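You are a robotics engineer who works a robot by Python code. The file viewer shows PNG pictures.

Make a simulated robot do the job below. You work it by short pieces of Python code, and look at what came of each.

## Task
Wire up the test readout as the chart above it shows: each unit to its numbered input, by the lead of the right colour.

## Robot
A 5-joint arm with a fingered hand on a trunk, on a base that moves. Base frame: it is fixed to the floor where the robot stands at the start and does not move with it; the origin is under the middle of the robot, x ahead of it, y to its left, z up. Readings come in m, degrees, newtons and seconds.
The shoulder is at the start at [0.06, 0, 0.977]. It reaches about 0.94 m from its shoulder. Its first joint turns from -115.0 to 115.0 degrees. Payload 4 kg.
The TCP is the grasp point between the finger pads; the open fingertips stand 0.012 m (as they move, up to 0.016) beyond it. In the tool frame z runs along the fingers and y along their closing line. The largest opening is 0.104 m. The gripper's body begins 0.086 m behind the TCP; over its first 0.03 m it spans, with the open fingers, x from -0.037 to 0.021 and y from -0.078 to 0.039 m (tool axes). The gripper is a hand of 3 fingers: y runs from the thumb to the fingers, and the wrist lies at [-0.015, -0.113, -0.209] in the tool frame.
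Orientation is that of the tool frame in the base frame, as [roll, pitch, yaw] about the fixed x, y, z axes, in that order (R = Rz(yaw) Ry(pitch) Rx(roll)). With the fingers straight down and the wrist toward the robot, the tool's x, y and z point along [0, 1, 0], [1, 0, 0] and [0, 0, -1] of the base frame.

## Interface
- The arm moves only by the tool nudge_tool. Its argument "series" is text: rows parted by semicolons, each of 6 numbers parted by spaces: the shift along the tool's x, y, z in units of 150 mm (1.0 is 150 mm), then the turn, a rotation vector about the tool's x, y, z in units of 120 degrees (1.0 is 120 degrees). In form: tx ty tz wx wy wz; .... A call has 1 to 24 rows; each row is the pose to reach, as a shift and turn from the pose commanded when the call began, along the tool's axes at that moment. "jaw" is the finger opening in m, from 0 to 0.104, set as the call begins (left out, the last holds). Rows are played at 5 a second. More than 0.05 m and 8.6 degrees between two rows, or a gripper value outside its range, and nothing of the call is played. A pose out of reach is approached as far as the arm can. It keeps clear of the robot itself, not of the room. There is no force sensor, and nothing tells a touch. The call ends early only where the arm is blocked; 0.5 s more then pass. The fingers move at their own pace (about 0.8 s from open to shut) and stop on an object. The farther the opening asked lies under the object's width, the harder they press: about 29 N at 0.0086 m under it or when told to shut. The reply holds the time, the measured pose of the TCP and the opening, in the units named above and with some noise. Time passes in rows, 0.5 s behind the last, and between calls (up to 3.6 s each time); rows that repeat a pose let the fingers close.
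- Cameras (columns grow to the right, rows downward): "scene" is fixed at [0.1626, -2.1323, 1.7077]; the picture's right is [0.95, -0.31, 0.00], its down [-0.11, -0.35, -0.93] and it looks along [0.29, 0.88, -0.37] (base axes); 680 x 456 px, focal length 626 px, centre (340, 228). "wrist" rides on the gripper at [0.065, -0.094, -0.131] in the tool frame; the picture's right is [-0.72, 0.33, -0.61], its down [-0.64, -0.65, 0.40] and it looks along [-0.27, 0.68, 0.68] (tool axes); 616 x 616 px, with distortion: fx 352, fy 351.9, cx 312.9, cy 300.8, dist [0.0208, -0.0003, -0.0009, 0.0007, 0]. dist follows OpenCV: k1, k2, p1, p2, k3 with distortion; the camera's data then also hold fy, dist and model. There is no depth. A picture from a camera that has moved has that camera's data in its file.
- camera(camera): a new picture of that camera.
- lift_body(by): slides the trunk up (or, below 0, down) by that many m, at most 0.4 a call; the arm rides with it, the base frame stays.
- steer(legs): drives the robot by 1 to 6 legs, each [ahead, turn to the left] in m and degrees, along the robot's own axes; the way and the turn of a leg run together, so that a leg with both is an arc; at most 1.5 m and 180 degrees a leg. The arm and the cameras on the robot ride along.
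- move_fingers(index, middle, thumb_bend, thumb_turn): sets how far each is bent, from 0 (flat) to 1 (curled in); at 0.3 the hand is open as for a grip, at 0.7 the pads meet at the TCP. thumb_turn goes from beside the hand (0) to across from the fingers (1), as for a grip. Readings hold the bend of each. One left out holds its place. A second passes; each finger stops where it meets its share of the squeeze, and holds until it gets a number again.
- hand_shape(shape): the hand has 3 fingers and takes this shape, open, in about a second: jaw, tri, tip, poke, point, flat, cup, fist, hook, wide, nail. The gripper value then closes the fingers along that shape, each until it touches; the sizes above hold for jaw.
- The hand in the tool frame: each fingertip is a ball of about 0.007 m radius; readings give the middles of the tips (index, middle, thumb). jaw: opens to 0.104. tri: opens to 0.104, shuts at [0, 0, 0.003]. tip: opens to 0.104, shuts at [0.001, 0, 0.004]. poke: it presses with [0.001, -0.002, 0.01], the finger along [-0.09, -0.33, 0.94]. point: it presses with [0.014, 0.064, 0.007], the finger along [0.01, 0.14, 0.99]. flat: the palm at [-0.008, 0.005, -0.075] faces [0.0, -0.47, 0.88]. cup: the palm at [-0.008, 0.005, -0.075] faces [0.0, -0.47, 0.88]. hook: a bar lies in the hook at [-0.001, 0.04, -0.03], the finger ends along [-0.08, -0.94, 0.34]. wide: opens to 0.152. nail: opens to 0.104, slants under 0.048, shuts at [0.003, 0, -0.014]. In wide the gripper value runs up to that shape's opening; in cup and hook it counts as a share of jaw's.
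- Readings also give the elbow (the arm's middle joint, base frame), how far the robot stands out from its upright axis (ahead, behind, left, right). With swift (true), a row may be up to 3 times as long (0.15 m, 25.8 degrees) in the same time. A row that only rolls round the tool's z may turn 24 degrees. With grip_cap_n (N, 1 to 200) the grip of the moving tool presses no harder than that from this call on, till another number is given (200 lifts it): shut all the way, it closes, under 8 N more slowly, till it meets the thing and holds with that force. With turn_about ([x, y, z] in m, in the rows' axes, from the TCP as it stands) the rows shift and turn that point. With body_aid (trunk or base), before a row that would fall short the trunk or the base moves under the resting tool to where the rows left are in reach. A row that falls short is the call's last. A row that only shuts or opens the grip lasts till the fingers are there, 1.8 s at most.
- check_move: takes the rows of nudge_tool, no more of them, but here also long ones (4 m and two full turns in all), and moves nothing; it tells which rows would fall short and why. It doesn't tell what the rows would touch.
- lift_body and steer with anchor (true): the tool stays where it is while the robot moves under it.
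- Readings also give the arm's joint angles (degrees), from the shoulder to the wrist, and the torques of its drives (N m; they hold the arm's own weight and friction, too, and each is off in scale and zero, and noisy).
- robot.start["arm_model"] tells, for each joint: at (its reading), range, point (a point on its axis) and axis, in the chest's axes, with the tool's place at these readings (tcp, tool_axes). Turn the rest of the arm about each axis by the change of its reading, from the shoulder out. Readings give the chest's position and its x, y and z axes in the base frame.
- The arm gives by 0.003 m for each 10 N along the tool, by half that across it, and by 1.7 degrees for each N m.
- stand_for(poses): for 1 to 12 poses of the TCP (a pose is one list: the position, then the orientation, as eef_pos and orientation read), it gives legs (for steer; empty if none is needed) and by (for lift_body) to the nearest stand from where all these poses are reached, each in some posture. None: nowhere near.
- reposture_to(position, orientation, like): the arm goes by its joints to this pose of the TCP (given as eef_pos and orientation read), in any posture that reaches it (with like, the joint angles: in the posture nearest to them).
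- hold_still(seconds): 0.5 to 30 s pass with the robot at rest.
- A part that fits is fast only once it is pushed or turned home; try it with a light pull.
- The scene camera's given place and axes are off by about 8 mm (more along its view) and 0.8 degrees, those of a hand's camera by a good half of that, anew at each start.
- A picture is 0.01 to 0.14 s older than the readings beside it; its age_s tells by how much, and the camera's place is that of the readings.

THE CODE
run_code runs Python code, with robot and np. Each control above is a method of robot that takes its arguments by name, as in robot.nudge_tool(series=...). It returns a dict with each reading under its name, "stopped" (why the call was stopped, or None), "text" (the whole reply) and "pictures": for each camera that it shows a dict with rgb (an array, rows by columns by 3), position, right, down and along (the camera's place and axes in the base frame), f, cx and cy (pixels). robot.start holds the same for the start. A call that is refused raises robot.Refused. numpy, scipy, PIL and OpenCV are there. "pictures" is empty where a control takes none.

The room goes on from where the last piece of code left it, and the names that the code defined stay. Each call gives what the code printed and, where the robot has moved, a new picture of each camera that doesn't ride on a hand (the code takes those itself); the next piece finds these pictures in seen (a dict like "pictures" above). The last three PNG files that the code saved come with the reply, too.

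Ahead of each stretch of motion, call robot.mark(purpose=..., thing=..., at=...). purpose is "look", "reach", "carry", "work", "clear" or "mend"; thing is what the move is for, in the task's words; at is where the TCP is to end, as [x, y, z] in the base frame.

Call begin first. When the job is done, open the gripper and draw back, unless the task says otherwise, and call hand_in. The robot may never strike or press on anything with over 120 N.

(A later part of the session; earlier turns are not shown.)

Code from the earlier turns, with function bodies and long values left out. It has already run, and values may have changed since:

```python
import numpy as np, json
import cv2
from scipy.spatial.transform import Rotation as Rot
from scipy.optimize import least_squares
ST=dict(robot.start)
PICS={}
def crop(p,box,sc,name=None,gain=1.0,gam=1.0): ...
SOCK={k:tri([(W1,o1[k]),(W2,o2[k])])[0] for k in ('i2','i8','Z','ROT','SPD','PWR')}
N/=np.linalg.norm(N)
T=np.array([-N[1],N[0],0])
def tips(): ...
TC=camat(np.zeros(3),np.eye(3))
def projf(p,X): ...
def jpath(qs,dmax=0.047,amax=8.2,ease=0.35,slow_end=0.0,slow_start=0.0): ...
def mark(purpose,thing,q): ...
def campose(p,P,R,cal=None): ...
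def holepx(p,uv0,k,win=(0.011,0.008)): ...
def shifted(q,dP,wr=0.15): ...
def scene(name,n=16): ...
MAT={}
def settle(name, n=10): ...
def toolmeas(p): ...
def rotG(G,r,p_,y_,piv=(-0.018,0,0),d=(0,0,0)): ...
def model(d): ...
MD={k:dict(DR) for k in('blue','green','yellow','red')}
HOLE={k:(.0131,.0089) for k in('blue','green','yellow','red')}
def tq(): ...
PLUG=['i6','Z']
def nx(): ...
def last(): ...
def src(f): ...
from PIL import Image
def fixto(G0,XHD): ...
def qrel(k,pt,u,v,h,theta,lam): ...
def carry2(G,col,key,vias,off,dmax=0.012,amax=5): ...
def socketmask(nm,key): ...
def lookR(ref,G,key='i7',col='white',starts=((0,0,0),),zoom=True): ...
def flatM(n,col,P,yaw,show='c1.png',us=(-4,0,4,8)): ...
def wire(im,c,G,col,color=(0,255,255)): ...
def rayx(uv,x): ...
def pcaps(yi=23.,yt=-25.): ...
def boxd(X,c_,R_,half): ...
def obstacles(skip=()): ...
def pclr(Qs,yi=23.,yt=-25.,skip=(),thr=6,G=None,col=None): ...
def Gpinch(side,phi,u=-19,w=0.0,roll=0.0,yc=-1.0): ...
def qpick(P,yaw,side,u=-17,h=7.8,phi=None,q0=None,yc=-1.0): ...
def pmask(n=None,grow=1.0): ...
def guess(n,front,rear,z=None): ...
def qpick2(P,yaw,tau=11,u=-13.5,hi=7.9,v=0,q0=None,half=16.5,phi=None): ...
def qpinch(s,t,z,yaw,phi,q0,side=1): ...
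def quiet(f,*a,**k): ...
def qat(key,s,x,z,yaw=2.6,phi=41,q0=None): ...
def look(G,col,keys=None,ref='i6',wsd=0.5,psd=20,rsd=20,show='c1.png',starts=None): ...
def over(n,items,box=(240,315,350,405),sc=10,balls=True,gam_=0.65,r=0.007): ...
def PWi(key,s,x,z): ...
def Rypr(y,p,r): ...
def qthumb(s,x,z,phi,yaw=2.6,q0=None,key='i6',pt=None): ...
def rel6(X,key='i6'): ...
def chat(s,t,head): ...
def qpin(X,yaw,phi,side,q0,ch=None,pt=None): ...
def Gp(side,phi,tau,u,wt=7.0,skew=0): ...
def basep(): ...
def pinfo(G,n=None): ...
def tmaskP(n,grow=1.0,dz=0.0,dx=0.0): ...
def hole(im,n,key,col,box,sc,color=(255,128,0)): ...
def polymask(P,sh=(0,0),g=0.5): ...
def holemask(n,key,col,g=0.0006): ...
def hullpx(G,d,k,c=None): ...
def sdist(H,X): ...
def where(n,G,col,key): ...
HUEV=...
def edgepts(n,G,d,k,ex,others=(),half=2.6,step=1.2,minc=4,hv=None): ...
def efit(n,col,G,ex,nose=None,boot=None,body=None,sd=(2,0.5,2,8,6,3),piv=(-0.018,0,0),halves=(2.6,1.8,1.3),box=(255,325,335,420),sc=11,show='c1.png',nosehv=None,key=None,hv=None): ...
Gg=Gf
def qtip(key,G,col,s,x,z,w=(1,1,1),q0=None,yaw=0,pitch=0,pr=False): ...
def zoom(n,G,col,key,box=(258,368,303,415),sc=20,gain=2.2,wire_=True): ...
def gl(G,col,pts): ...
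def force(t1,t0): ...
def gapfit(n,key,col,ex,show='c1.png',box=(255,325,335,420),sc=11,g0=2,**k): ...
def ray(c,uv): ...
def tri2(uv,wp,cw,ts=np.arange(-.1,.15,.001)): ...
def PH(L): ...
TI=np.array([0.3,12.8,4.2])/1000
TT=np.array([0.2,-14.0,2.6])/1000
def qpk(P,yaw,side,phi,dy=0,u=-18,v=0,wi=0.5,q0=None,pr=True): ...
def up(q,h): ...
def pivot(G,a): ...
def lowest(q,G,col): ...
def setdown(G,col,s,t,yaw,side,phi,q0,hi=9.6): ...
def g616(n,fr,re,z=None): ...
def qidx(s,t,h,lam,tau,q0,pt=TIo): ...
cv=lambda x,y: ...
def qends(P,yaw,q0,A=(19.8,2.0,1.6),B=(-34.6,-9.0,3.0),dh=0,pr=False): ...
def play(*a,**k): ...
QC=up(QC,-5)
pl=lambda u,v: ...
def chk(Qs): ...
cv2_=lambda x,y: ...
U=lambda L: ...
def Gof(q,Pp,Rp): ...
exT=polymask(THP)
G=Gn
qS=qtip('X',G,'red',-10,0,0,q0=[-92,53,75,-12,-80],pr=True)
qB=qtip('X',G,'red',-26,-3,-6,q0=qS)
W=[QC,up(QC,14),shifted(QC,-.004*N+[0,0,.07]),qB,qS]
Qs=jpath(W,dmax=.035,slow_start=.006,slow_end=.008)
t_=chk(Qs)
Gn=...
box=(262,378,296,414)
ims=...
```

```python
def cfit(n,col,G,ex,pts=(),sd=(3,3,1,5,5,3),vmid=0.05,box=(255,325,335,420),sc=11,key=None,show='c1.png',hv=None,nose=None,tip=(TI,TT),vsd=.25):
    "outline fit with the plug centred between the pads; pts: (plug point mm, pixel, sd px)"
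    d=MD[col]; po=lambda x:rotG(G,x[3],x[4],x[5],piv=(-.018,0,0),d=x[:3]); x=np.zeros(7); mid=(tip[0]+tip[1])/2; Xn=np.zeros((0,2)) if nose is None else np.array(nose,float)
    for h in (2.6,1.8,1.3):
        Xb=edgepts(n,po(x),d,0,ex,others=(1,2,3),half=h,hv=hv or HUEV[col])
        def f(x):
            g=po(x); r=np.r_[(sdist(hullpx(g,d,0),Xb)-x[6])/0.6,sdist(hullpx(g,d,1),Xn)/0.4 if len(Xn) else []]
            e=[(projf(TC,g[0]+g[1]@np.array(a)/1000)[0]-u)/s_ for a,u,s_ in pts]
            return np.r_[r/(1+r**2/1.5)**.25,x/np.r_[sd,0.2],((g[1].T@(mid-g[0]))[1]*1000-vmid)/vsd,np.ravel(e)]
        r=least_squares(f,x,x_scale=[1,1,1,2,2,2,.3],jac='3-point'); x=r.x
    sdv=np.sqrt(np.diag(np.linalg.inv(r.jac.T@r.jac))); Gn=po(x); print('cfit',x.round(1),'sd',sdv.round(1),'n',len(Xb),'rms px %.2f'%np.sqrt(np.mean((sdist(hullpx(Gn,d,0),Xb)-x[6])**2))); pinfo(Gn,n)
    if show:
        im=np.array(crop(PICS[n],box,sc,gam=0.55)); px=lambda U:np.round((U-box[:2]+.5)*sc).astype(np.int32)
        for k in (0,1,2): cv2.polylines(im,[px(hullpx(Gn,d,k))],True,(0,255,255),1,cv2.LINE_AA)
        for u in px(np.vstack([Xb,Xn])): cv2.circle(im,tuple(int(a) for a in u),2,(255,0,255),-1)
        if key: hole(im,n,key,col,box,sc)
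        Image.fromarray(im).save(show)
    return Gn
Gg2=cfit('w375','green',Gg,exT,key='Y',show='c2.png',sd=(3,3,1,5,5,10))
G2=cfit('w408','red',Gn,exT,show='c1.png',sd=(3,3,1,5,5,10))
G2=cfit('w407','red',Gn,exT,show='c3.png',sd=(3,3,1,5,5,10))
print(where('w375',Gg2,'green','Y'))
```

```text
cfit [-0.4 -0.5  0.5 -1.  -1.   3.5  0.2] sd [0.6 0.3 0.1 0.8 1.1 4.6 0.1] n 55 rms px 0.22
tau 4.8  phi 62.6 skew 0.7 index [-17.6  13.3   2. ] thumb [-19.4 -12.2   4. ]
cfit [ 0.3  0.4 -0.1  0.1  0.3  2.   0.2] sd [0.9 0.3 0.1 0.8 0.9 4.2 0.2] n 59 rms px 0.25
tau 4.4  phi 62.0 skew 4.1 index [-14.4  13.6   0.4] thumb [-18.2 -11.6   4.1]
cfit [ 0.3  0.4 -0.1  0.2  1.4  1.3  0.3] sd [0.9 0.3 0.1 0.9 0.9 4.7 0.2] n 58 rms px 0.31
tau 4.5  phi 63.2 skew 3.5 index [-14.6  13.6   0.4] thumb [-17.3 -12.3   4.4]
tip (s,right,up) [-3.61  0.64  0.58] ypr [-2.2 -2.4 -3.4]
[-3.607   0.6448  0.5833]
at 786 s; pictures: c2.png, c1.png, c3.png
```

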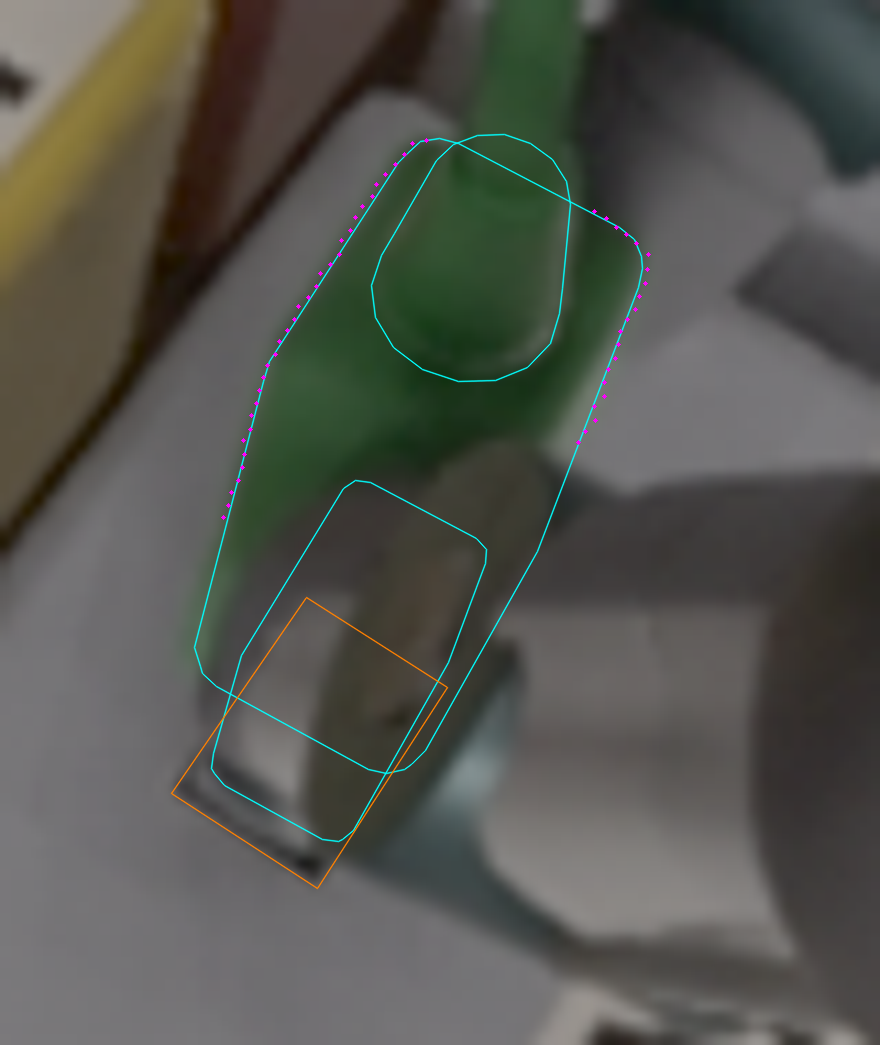

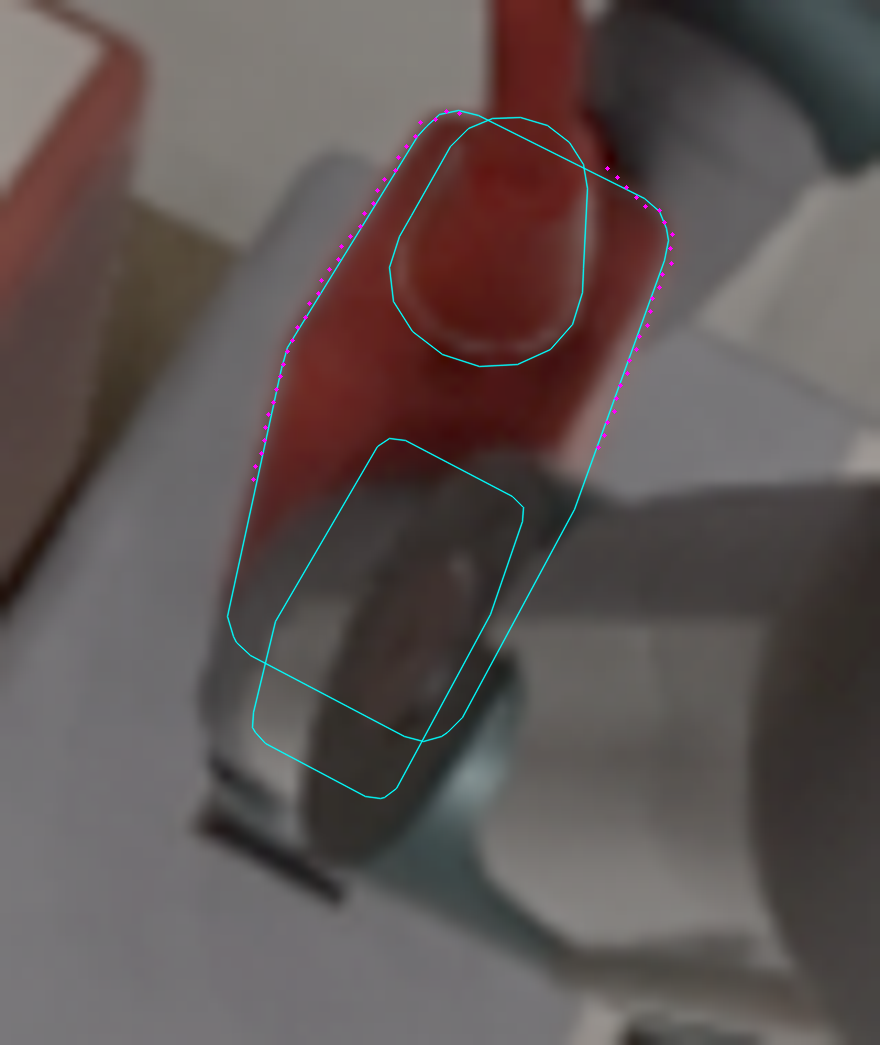

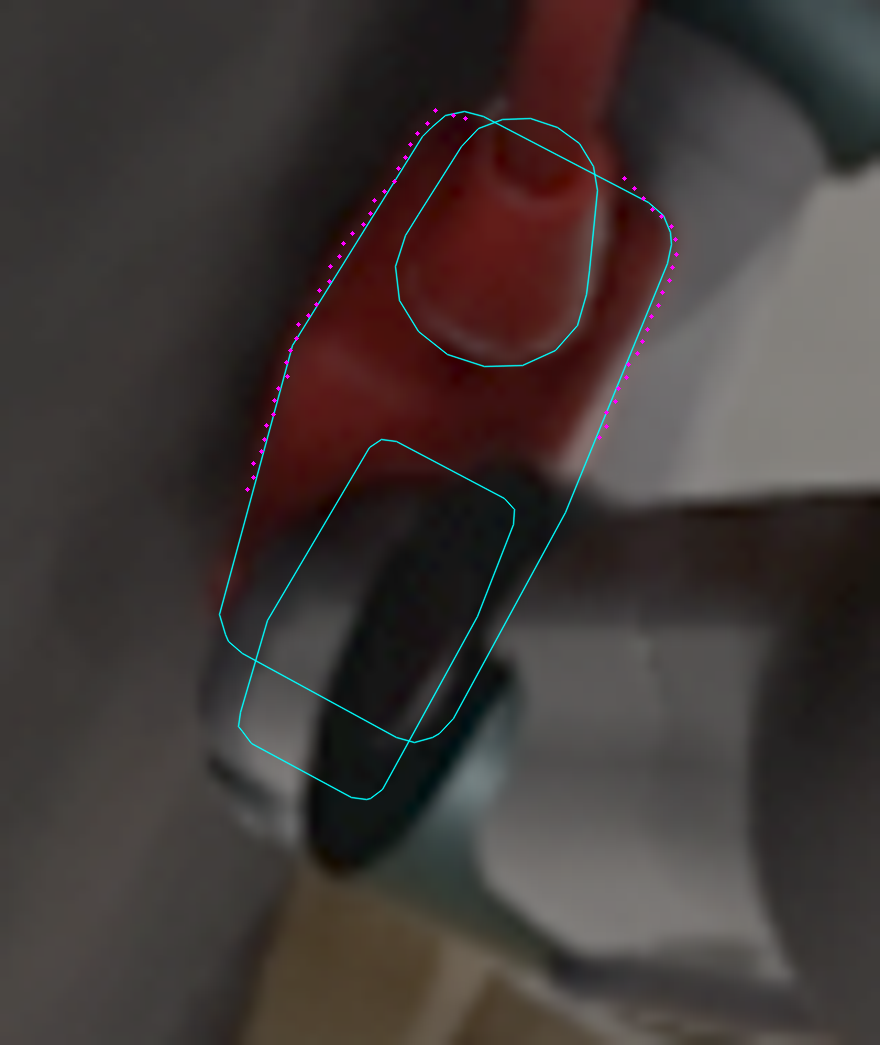

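```python
def pnp2(name,keys,corners=(),sd=(1,1,1),rsd=0.2,ins=0.55):
    "corners: (key,col,(side t sign,up sign),pixel) of the dark hole"
    p=PICS[name]; p.pop('tm',None); p.pop('tp',None); Pt,Rt=toolmeas(p); c=campose(p,Pt,Rt); obs=[holepx(c,projf(c,SOCK[k])[0],k)[0] for k in keys]; X=[SOCK[k] for k in keys]; w=[.2]*len(keys)
    for k,col,(a,b),u in corners: X.append(SOCK[k]+a*(HOLE[col][0]/2-ins/1000)*T+[0,0,b*(HOLE[col][1]/2-ins/1000)]); obs.append(np.array(u,float)); w.append(.3)
    po=lambda x:(Pt+(x[0]*N+x[1]*T+[0,0,x[2]])/1000,Rot.from_rotvec(x[3:],degrees=True).as_matrix()@Rt)
    def f(x): return np.r_[((projf(campose(p,*po(x)),np.array(X))-obs)/np.array(w)[:,None]).ravel(),x[:3]/sd,x[3:]/rsd]
    r=least_squares(f,np.zeros(6)); print('pnp',r.x.round(2),'res px',(r.fun[:-6]*np.repeat(w,2)).round(2)); p['tm']=po(r.x); p['tp']=p['tm']
UB=lambda x,y,box=(255,325),sc=11:np.array([x,y])/sc+box-.5
n=last(); G=cfit(n,'red',rotG(Gn,0,0,1.3,piv=(-.018,0,0)),exT,sd=(3,3,1,5,5,.5),show=None)
pnp2(n,['EDG'],[('X','red',(-1,-1),UB(200,825)),('X','red',(-1,1),UB(340,897))])
e=where(n,G,'red','X')
pnp2('w375',['EDG','HND'],[('Y','green',(-1,-1),UB(185,790)),('Y','green',(-1,1),UB(320,872))]); where('w375',Gg2,'green','Y')
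```

```text
cfit [ 0.3  0.4 -0.1  0.4  0.2  0.   0.2] sd [0.5 0.3 0.1 0.8 0.6 0.5 0.1] n 58 rms px 0.23
tau 4.7  phi 62.0 skew 3.4 index [-14.5  13.6   0.4] thumb [-18.1 -11.6   4.2]
pnp [ 0.74 -0.75 -0.34  0.1   0.05 -0.02] res px [ 0.03 -0.03  0.24  0.11 -0.35 -0.01]
tip (s,right,up) [-9.79 -0.06  0.79] ypr [ 3.1 -0.6  0.8]
pnp [ 0.14 -0.86  0.03  0.01  0.04  0.06] res px [ 0.02 -0.06  0.    0.04  0.28 -0.03 -0.33  0.07]
tip (s,right,up) [-3.41  0.66  0.49] ypr [-2.2 -2.4 -3.3]
at 786 s; pictures: none, as the robot has not moved
```

```python
mark('work','red plug',qtip('X',G,'red',12.8,0,0,q0=QC))
play(gl(G,'red',[(4.5,-.3,-.4),(7.6,-.5,-.55)])); n=nx(); settle(n); T0=tq(); pnp2(n,['EDG'],sd=(.8,.8,.8)); e=where(n,G,'red','X')
Image.fromarray(zoom(n,G,'red','X',sc=14)).save('c1.png')
```

```text
t 786.4 rows 2 stopped None | err mm [-0.5 -1.3 -0.3] deg [ 0.09 -0.18 -0.02] | q [-92.6  51.7  78.6 -16.5 -76.3] gap 0.013
settled after 7
pnp [-0.07 -0.34 -0.48 -0.03  0.02 -0.01] res px [-0.02 -0.  ]
tip (s,right,up) [-3.6   0.15 -0.08] ypr [ 2.8 -0.7  0.6]
at 786 s; pictures: scene, c1.png
```

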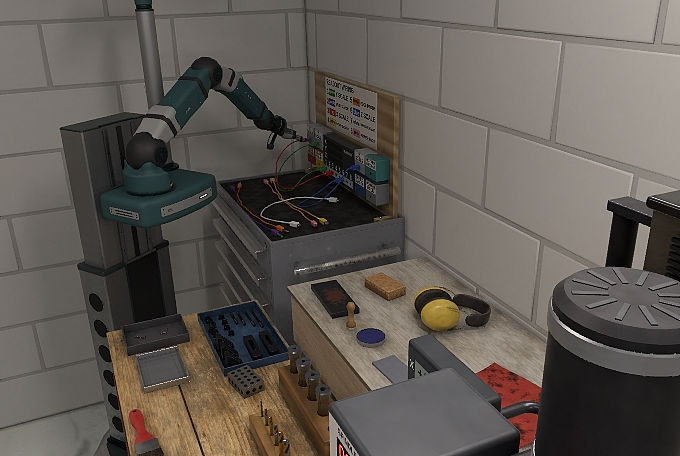

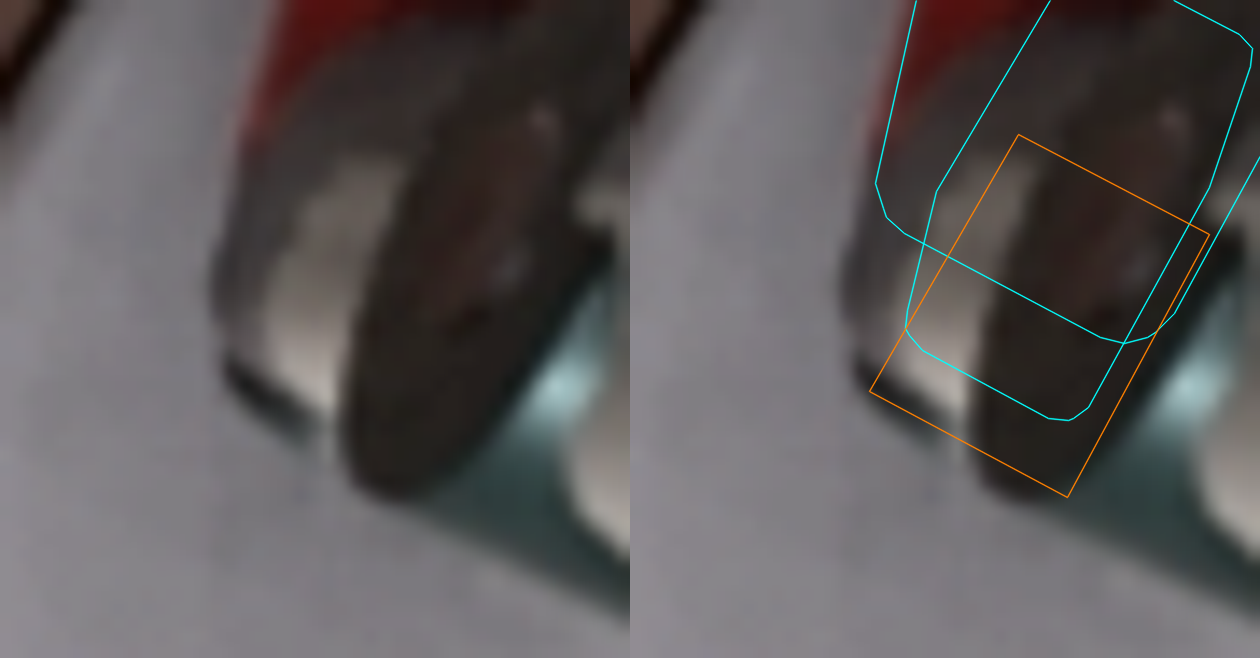

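```python
def step(pts,col,key,keys,cap=None,fit=True,ex=None,show=True,**kw):
    global G
    play(gl(G,col,pts),cap=cap); n=nx(); settle(n); F=force(tq(),T0); print('force (s,right,up)',F,'gap',ST['finger_gap'])
    if keys: pnp2(n,keys,sd=(.8,.8,.8))
    if fit: G=cfit(n,col,G,exT if ex is None else ex,sd=(2,1,1,3,3,1),key=key,show='c1.png' if show else None,**kw)
    return where(n,G,col,key)
e=step([(3.2,-.7,.3),(5.2,-.7,.3),(7.4,-.7,.3)],'red','X',['EDG'])
```

```text
t 787.3 rows 3 stopped None | err mm [-2.1 -0.6  1. ] deg [-0.13 -0.06  0.08] | q [-92.4  52.6  76.8 -15.4 -76.4] gap 0.013
force (s,right,up) [-4.  -0.6  0. ] gap 0.013
pnp [ 0.27 -0.8  -0.28 -0.07 -0.02 -0.02] res px [-0.02  0.02]
cfit [-0.5 -0.  -0.1  0.2 -0.   0.1  0.3] sd [0.5 0.2 0.1 0.8 0.6 1.  0.1] n 59 rms px 0.27
tau 4.9  phi 62.0 skew 3.4 index [-14.1  13.6   0.4] thumb [-17.6 -11.6   4.4]
tip (s,right,up) [ 2.08 -1.25  0.61] ypr [ 2.7 -0.7  0.6]
at 787 s; pictures: scene, c1.png
```

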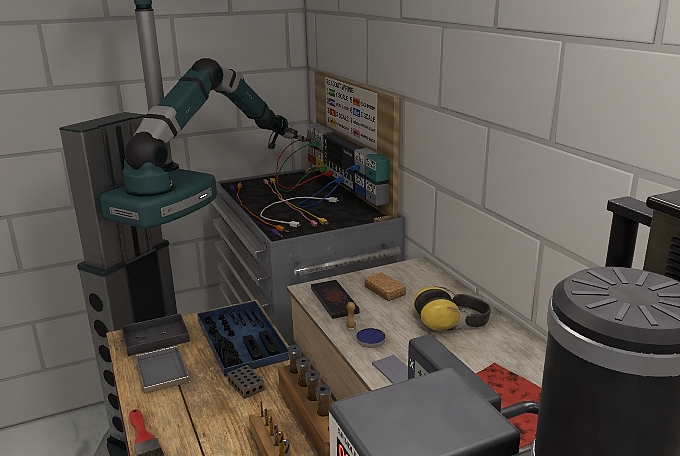

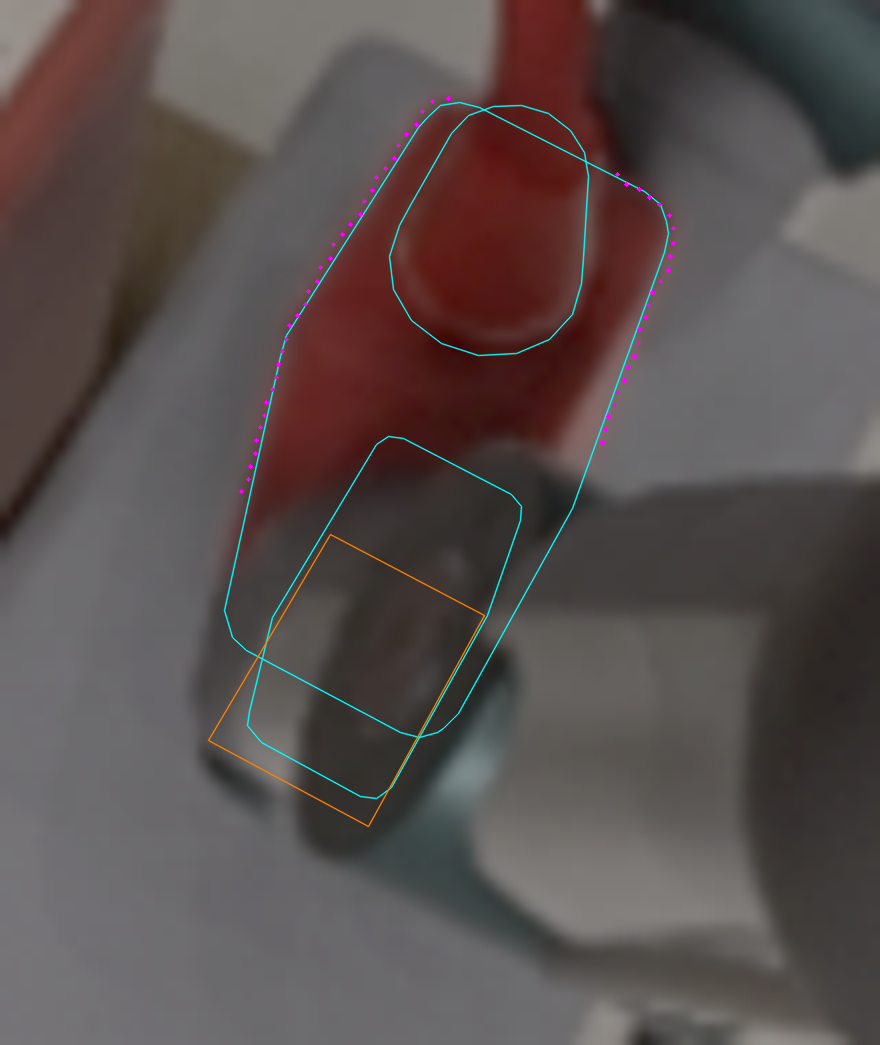

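```python
e=step([(0,.8,-.3),(0.3,1.6,-.6),(0.8,1.6,-.6)],'red','X',['EDG'])
```

```text
t 788.2 rows 3 stopped None | err mm [-2.2 -0.3 -0.1] deg [ 0.04 -0.09  0.1 ] | q [-92.3  52.6  76.8 -15.5 -76.4] gap 0.013
settled after 3
force (s,right,up) [-3.3 -2.4 -0.8] gap 0.013
pnp [ 0.22 -0.56 -0.14 -0.05 -0.02 -0.02] res px [-0.01  0.02]
cfit [-0.1  0.   0.   0.4 -1.6  0.2  0.3] sd [0.5 0.2 0.1 0.8 0.6 1.  0.1] n 59 rms px 0.26
tau 5.4  phi 60.4 skew 3.4 index [-13.9  13.6   0.2] thumb [-17.4 -11.6   4.4]
tip (s,right,up) [ 2.61 -0.08  0.63] ypr [ 2.8 -2.4  1. ]
at 788 s; pictures: scene, c1.png
```

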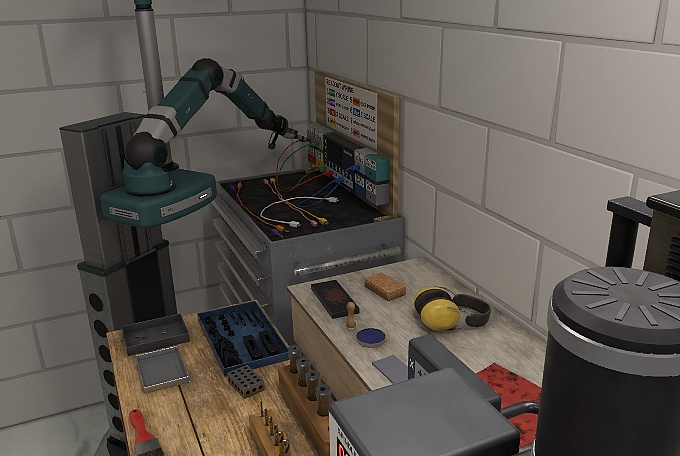

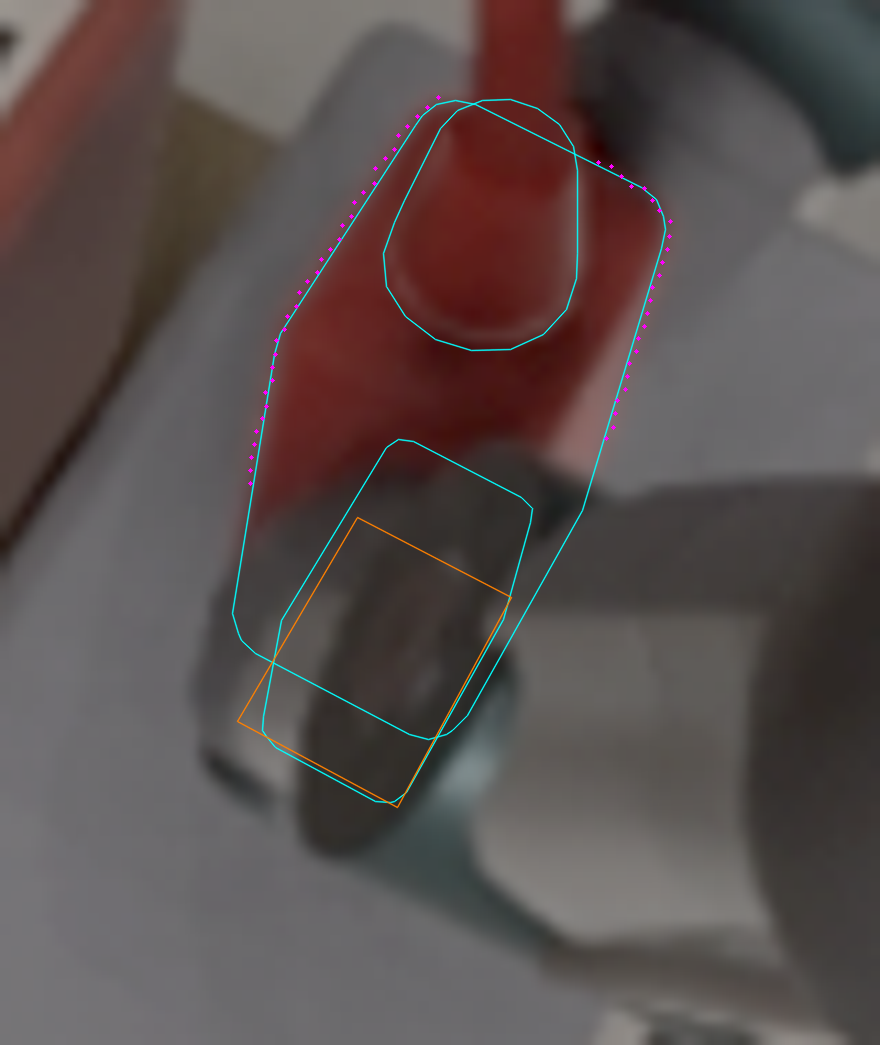

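```python
e=step([(0.5,-.6,.6),(2.5,-1.2,1.0),(5,-1.4,1.0)],'red','X',['EDG'],cap=12)
```

```text
t 789.3 rows 3 stopped None | err mm [-3.2 -0.6 -0.5] deg [-0.09 -0.03  0.15] | q [-92.2  53.2  75.5 -14.6 -76.5] gap 0.013
force (s,right,up) [-8.4 -0.1  0.3] gap 0.013
pnp [ 0.51 -0.44  0.49 -0.03 -0.06 -0.01] res px [0.01 0.03]
cfit [ 0.1  0.1 -0.1  1.4  3.3 -0.1  0.3] sd [0.5 0.2 0.1 0.8 0.6 1.  0.1] n 61 rms px 0.26
tau 6.5  phi 63.7 skew 3.7 index [-14.6  12.7   0.8] thumb [-16.9 -11.5   3.4]
tip (s,right,up) [ 7.16 -1.16  0.19] ypr [2.7 1.  2.2]
at 789 s; pictures: scene, c1.png
```

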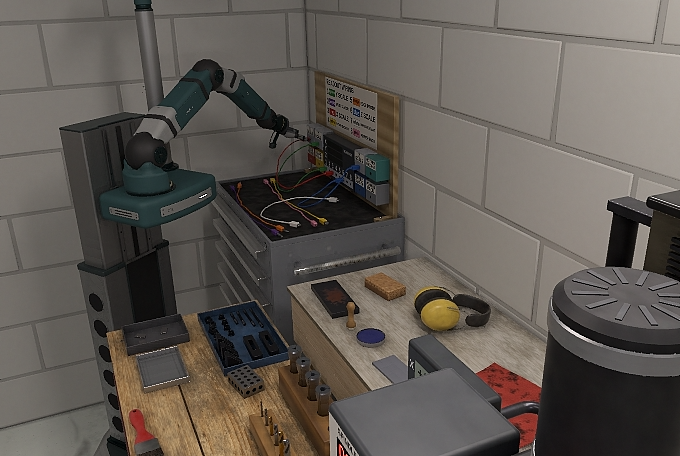

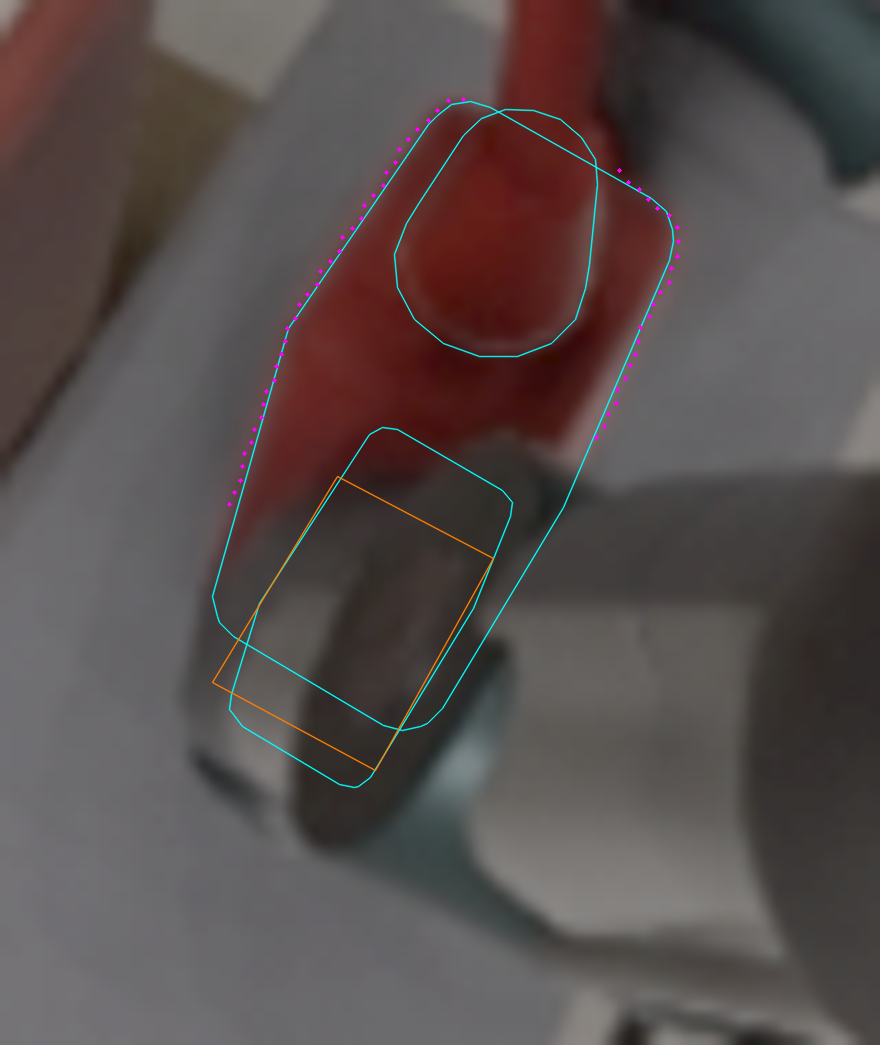

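```python
e=step([(0.5,0,0),(3.5,0,-.2),(7,0,-.4)],'red','X',['EDG'],cap=20)
```

```text
t 790.2 rows 3 stopped None | err mm [-4.3 -0.7  0.7] deg [0.06 0.21 0.04] | q [-91.9  54.1  73.8 -13.7 -76.3] gap 0.0126
force (s,right,up) [-11.8   0.3   1.7] gap 0.0126
pnp [ 0.26 -0.5  -0.03 -0.04 -0.03 -0.01] res px [-0.01  0.02]
cfit [-1.3  0.1 -0.3  0.6 -1.3 -0.   0.4] sd [0.5 0.2 0.1 0.8 0.5 1.  0.1] n 64 rms px 0.30
tau 7.2  phi 62.4 skew 3.5 index [-13.2  12.7   0.8] thumb [-16.9 -12.1   4.2]
tip (s,right,up) [11.85 -1.63 -0.1 ] ypr [ 2.3 -0.2  3. ]
at 790 s; pictures: scene, c1.png
```

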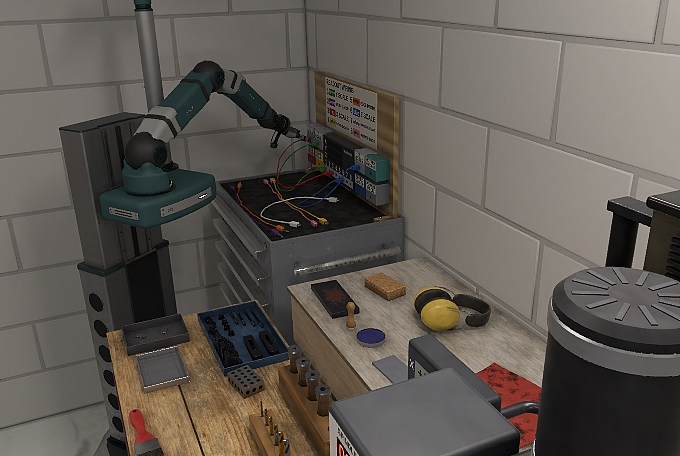

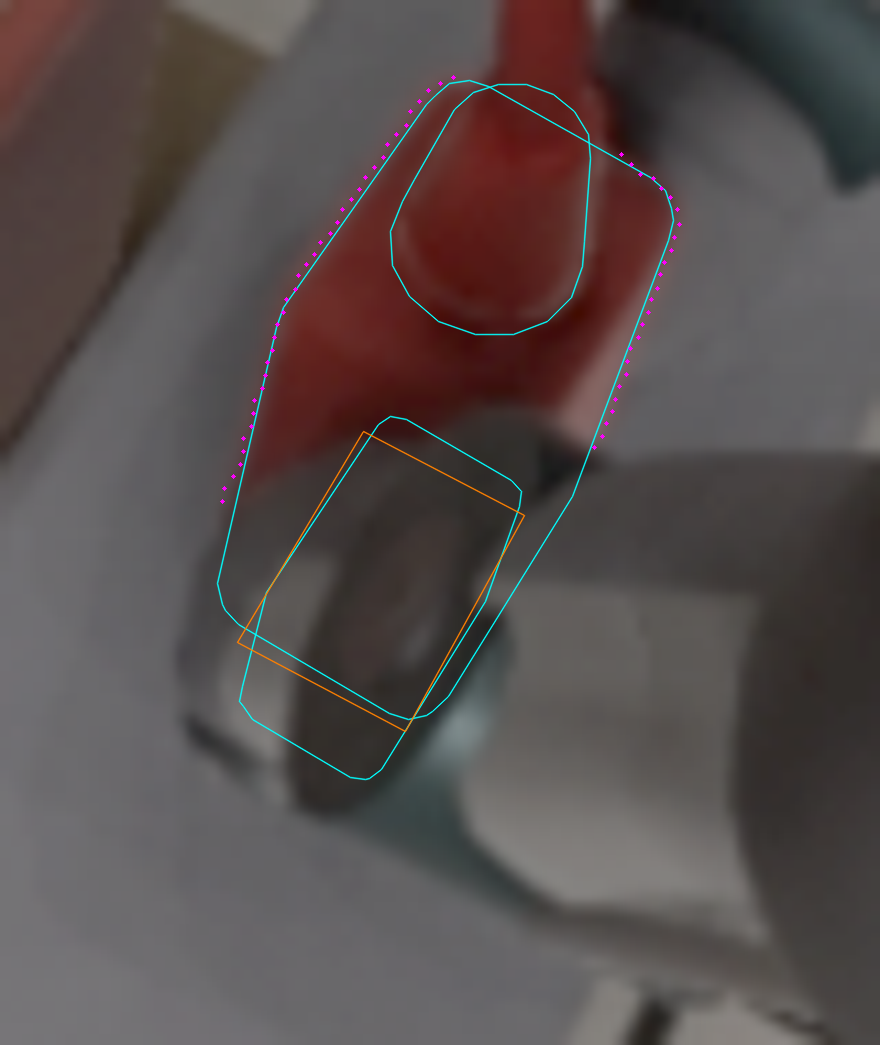

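```python
e=step([(0.5,0,0),(4,0,0),(7.5,0,0)],'red','X',['EDG'],cap=200)
e=step([(2,0,0),(4,0,0)],'red','X',['EDG'])
```

```text
t 791.1 rows 3 stopped None | err mm [-9.5 -1.4  0.3] deg [-0.02  0.33  0.19] | q [-91.8  54.6  72.8 -13.1 -76.4] gap 0.0121
settled after 2
force (s,right,up) [-22.4   0.8   0.7] gap 0.0121
pnp [ 0.21 -0.36  0.02 -0.03 -0.02 -0.01] res px [-0.01  0.01]
cfit [-0.4 -0.  -0.3 -0.1  0.6 -0.1  0.4] sd [0.5 0.3 0.1 0.8 0.5 1.  0.1] n 65 rms px 0.33
tau 7.0  phi 63.0 skew 3.5 index [-13.3  11.8   1.7] thumb [-16.6 -12.1   4.5]
tip (s,right,up) [12.82 -1.16 -0.05] ypr [2.1 0.4 2.7]
t 791.8 rows 2 stopped None | err mm [-10.6  -0.9   0.6] deg [-0.11  0.53  0.29] | q [-91.7  55.   71.8 -12.3 -76.4] gap 0.0122
settled after 2
force (s,right,up) [-24.8  -0.8  -0.9] gap 0.0122
pnp [ 0.12 -0.8  -0.53 -0.07 -0.01 -0.01] res px [-0.03  0.01]
cfit [-1.4  0.  -0.5  0.3 -0.1 -0.   0.4] sd [0.5 0.3 0.1 0.8 0.5 1.  0.1] n 66 rms px 0.32
tau 7.3  phi 62.9 skew 3.4 index [-11.9  11.8   2.1] thumb [-15.2 -11.4   3.4]
tip (s,right,up) [13.98 -1.77 -0.2 ] ypr [2.  0.5 2.7]
at 792 s; pictures: scene, c1.png
```

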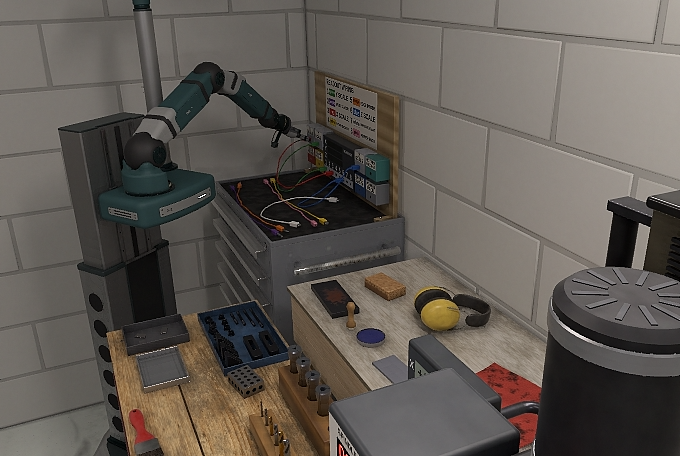

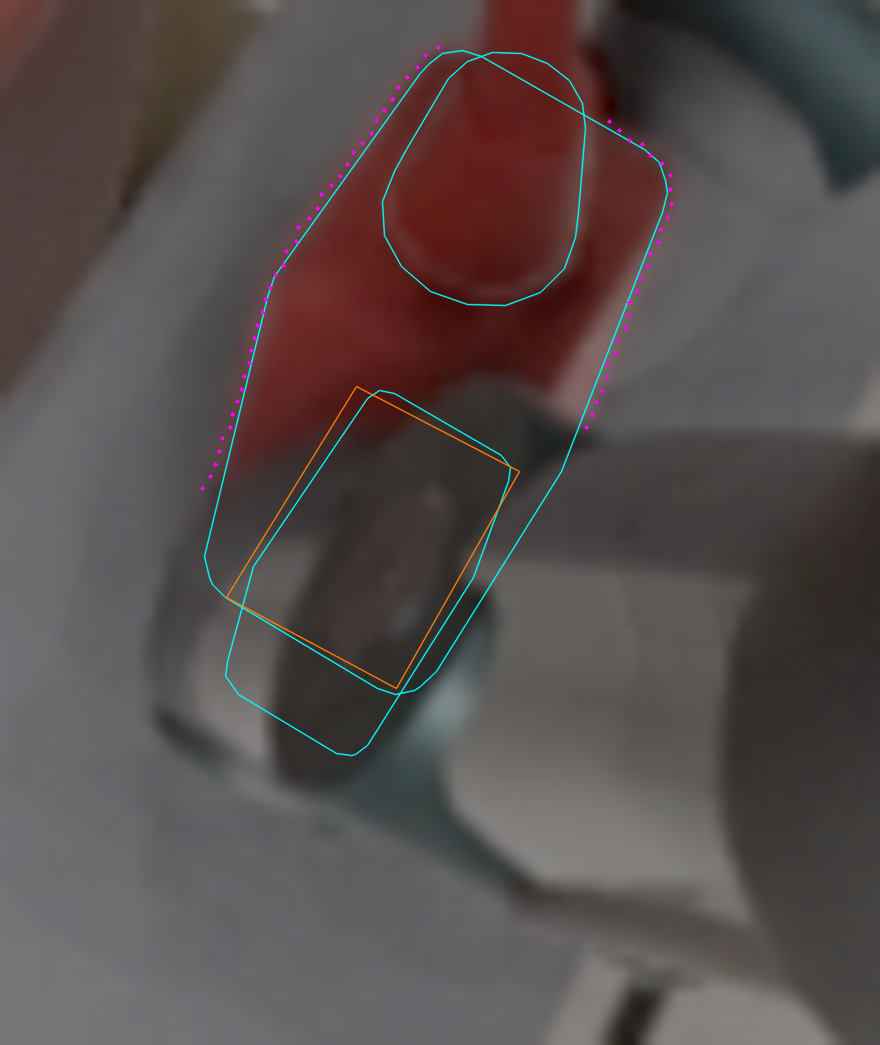

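```python
e=step([(-5,0,0),(-10,0,0),(-13,0,0),(-15,0,0)],'red','X',['EDG'])
```

```text
t 792.8 rows 4 stopped None | err mm [-0.   0.2  0.5] deg [ 0.14 -0.01 -0.07] | q [-92.   54.1  73.8 -14.  -76.4] gap 0.0117
force (s,right,up) [ 0.9 -1.2  1.3] gap 0.0117
pnp [ 0.64 -0.88  0.25 -0.07 -0.07 -0.02] res px [-0.01  0.04]
cfit [ 1.3 -0.1  0.7 -0.5 -0.9  0.1  0.4] sd [0.5 0.3 0.1 0.8 0.6 1.  0.1] n 63 rms px 0.29
tau 6.9  phi 62.0 skew 3.4 index [-13.2  11.8   1.4] thumb [-15.6 -11.8   3.1]
tip (s,right,up) [12.77 -1.01  0.31] ypr [ 2.2 -0.8  2.7]
at 793 s; pictures: scene, c1.png
```

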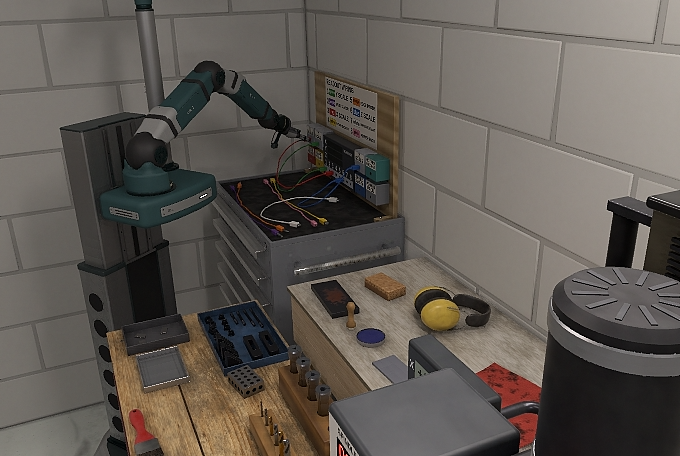

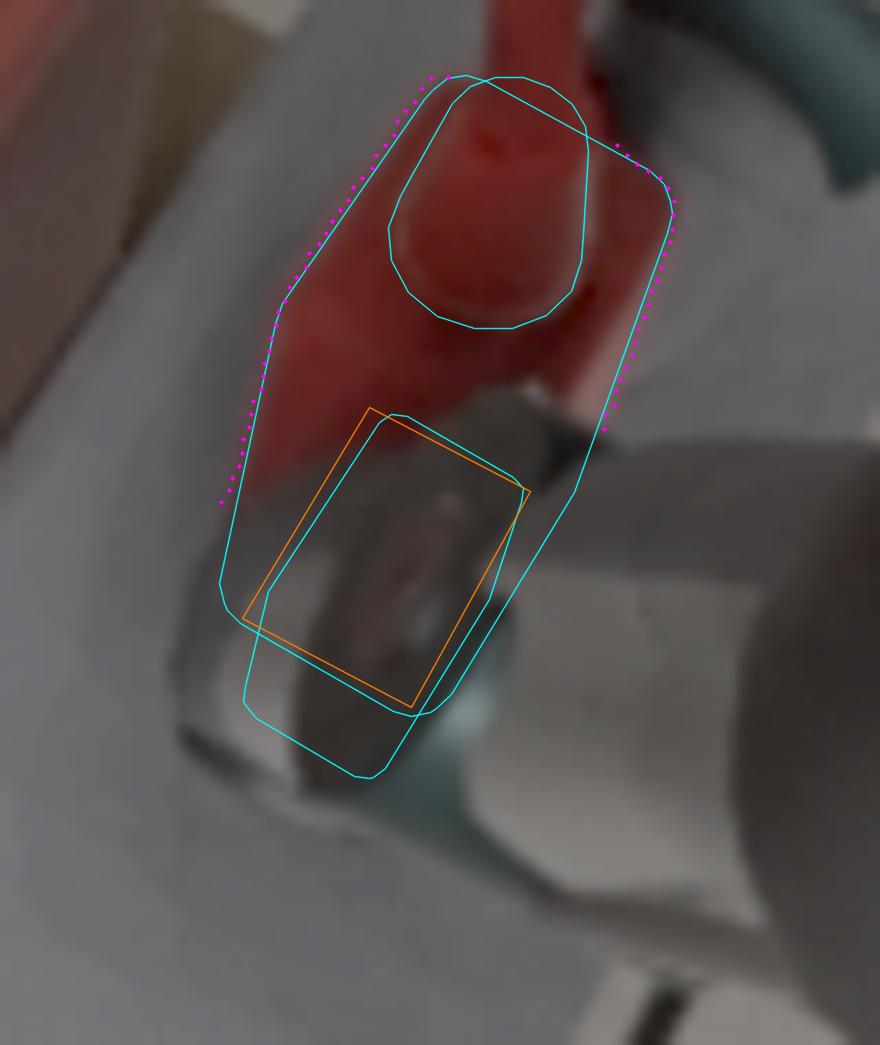

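```python
e=step([(-1.8,0,0)],'red','X',['EDG'],show=False)
if e[0]>11.6:
    play(gl(G,'red',[(1.8,0,0)])); mark('clear','red plug',shifted(QC,-.03*N+[0,0,.03])); play([QC],jaw=.028,cap=7,hold=1)
    play(gl(G,'red',[(-5,0,3),(-14,0,12),(-24,0,22)])); n=nx(); settle(n); pnp2(n,['EDG']); PLUG.append('X')
    gapfit(n,'X','red',pmask(n),g0=0.5,box=(215,340,305,440),sc=9)
    c=scene('s103'); crop(c,(205,110,405,250),6,'c2.png',gam=.7); crop(PICS[n],(0,0,616,616),1.6,'c3.png',gam=.7)
```

```text
t 793.3 rows 1 stopped None | err mm [1.2 0.2 0.4] deg [ 0.16 -0.06 -0.13] | q [-92.   53.9  74.2 -14.3 -76.4] gap 0.0114
settled after 2
force (s,right,up) [ 4.6 -2.3  0.2] gap 0.0114
pnp [ 0.48 -0.94 -0.07 -0.08 -0.05 -0.02] res px [-0.02  0.03]
cfit [ 0.3 -0.   0.1 -0.6 -1.   0.1  0.3] sd [0.5 0.2 0.1 0.8 0.6 1.  0.1] n 62 rms px 0.28
tau 6.4  phi 61.0 skew 3.4 index [-13.5  11.8   1.3] thumb [-15.9 -11.9   2.8]
tip (s,right,up) [12.17 -0.92  0.69] ypr [ 2.3 -1.8  2.1]
t 793.7 rows 1 stopped None | err mm [ 0.1 -0.1  0.5] deg [ 0.2  -0.13 -0.06] | q [-91.9  54.   74.  -14.3 -76.4] gap 0.0113
t 795.2 rows 2 stopped None | err mm [-0.1 -0.3 -0.5] deg [ 0.11  0.03 -0.07] | q [-91.9  54.1  74.  -14.1 -76.4] gap 0.0288
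t 796.3 rows 3 stopped None | err mm [-0.1 -0.7  0.6] deg [ 0.13  0.1  -0.07] | q [-93.   48.7  80.2 -14.9 -75.9] gap 0.0288
pnp [ 0.04 -0.85 -0.62 -0.06  0.01 -0.02] res px [-0.02  0.01]
efit [ 0.2  0.1  0.2  2.8 -1.4  0.5  0. ] sd [0.8 0.3 0.2 1.1 0.4 0.9 0.1] n 71 0 rms px 0.22
tau 6.7  phi 61.2 skew 0.8 index [-37.   22.4  23.3] thumb [-39.1 -19.9  28.6]
gap 0.3 [-0.   0.1] [ 0.5 -1.4  2.8]
at 796 s; pictures: scene, c1.png, c2.png, c3.png
```

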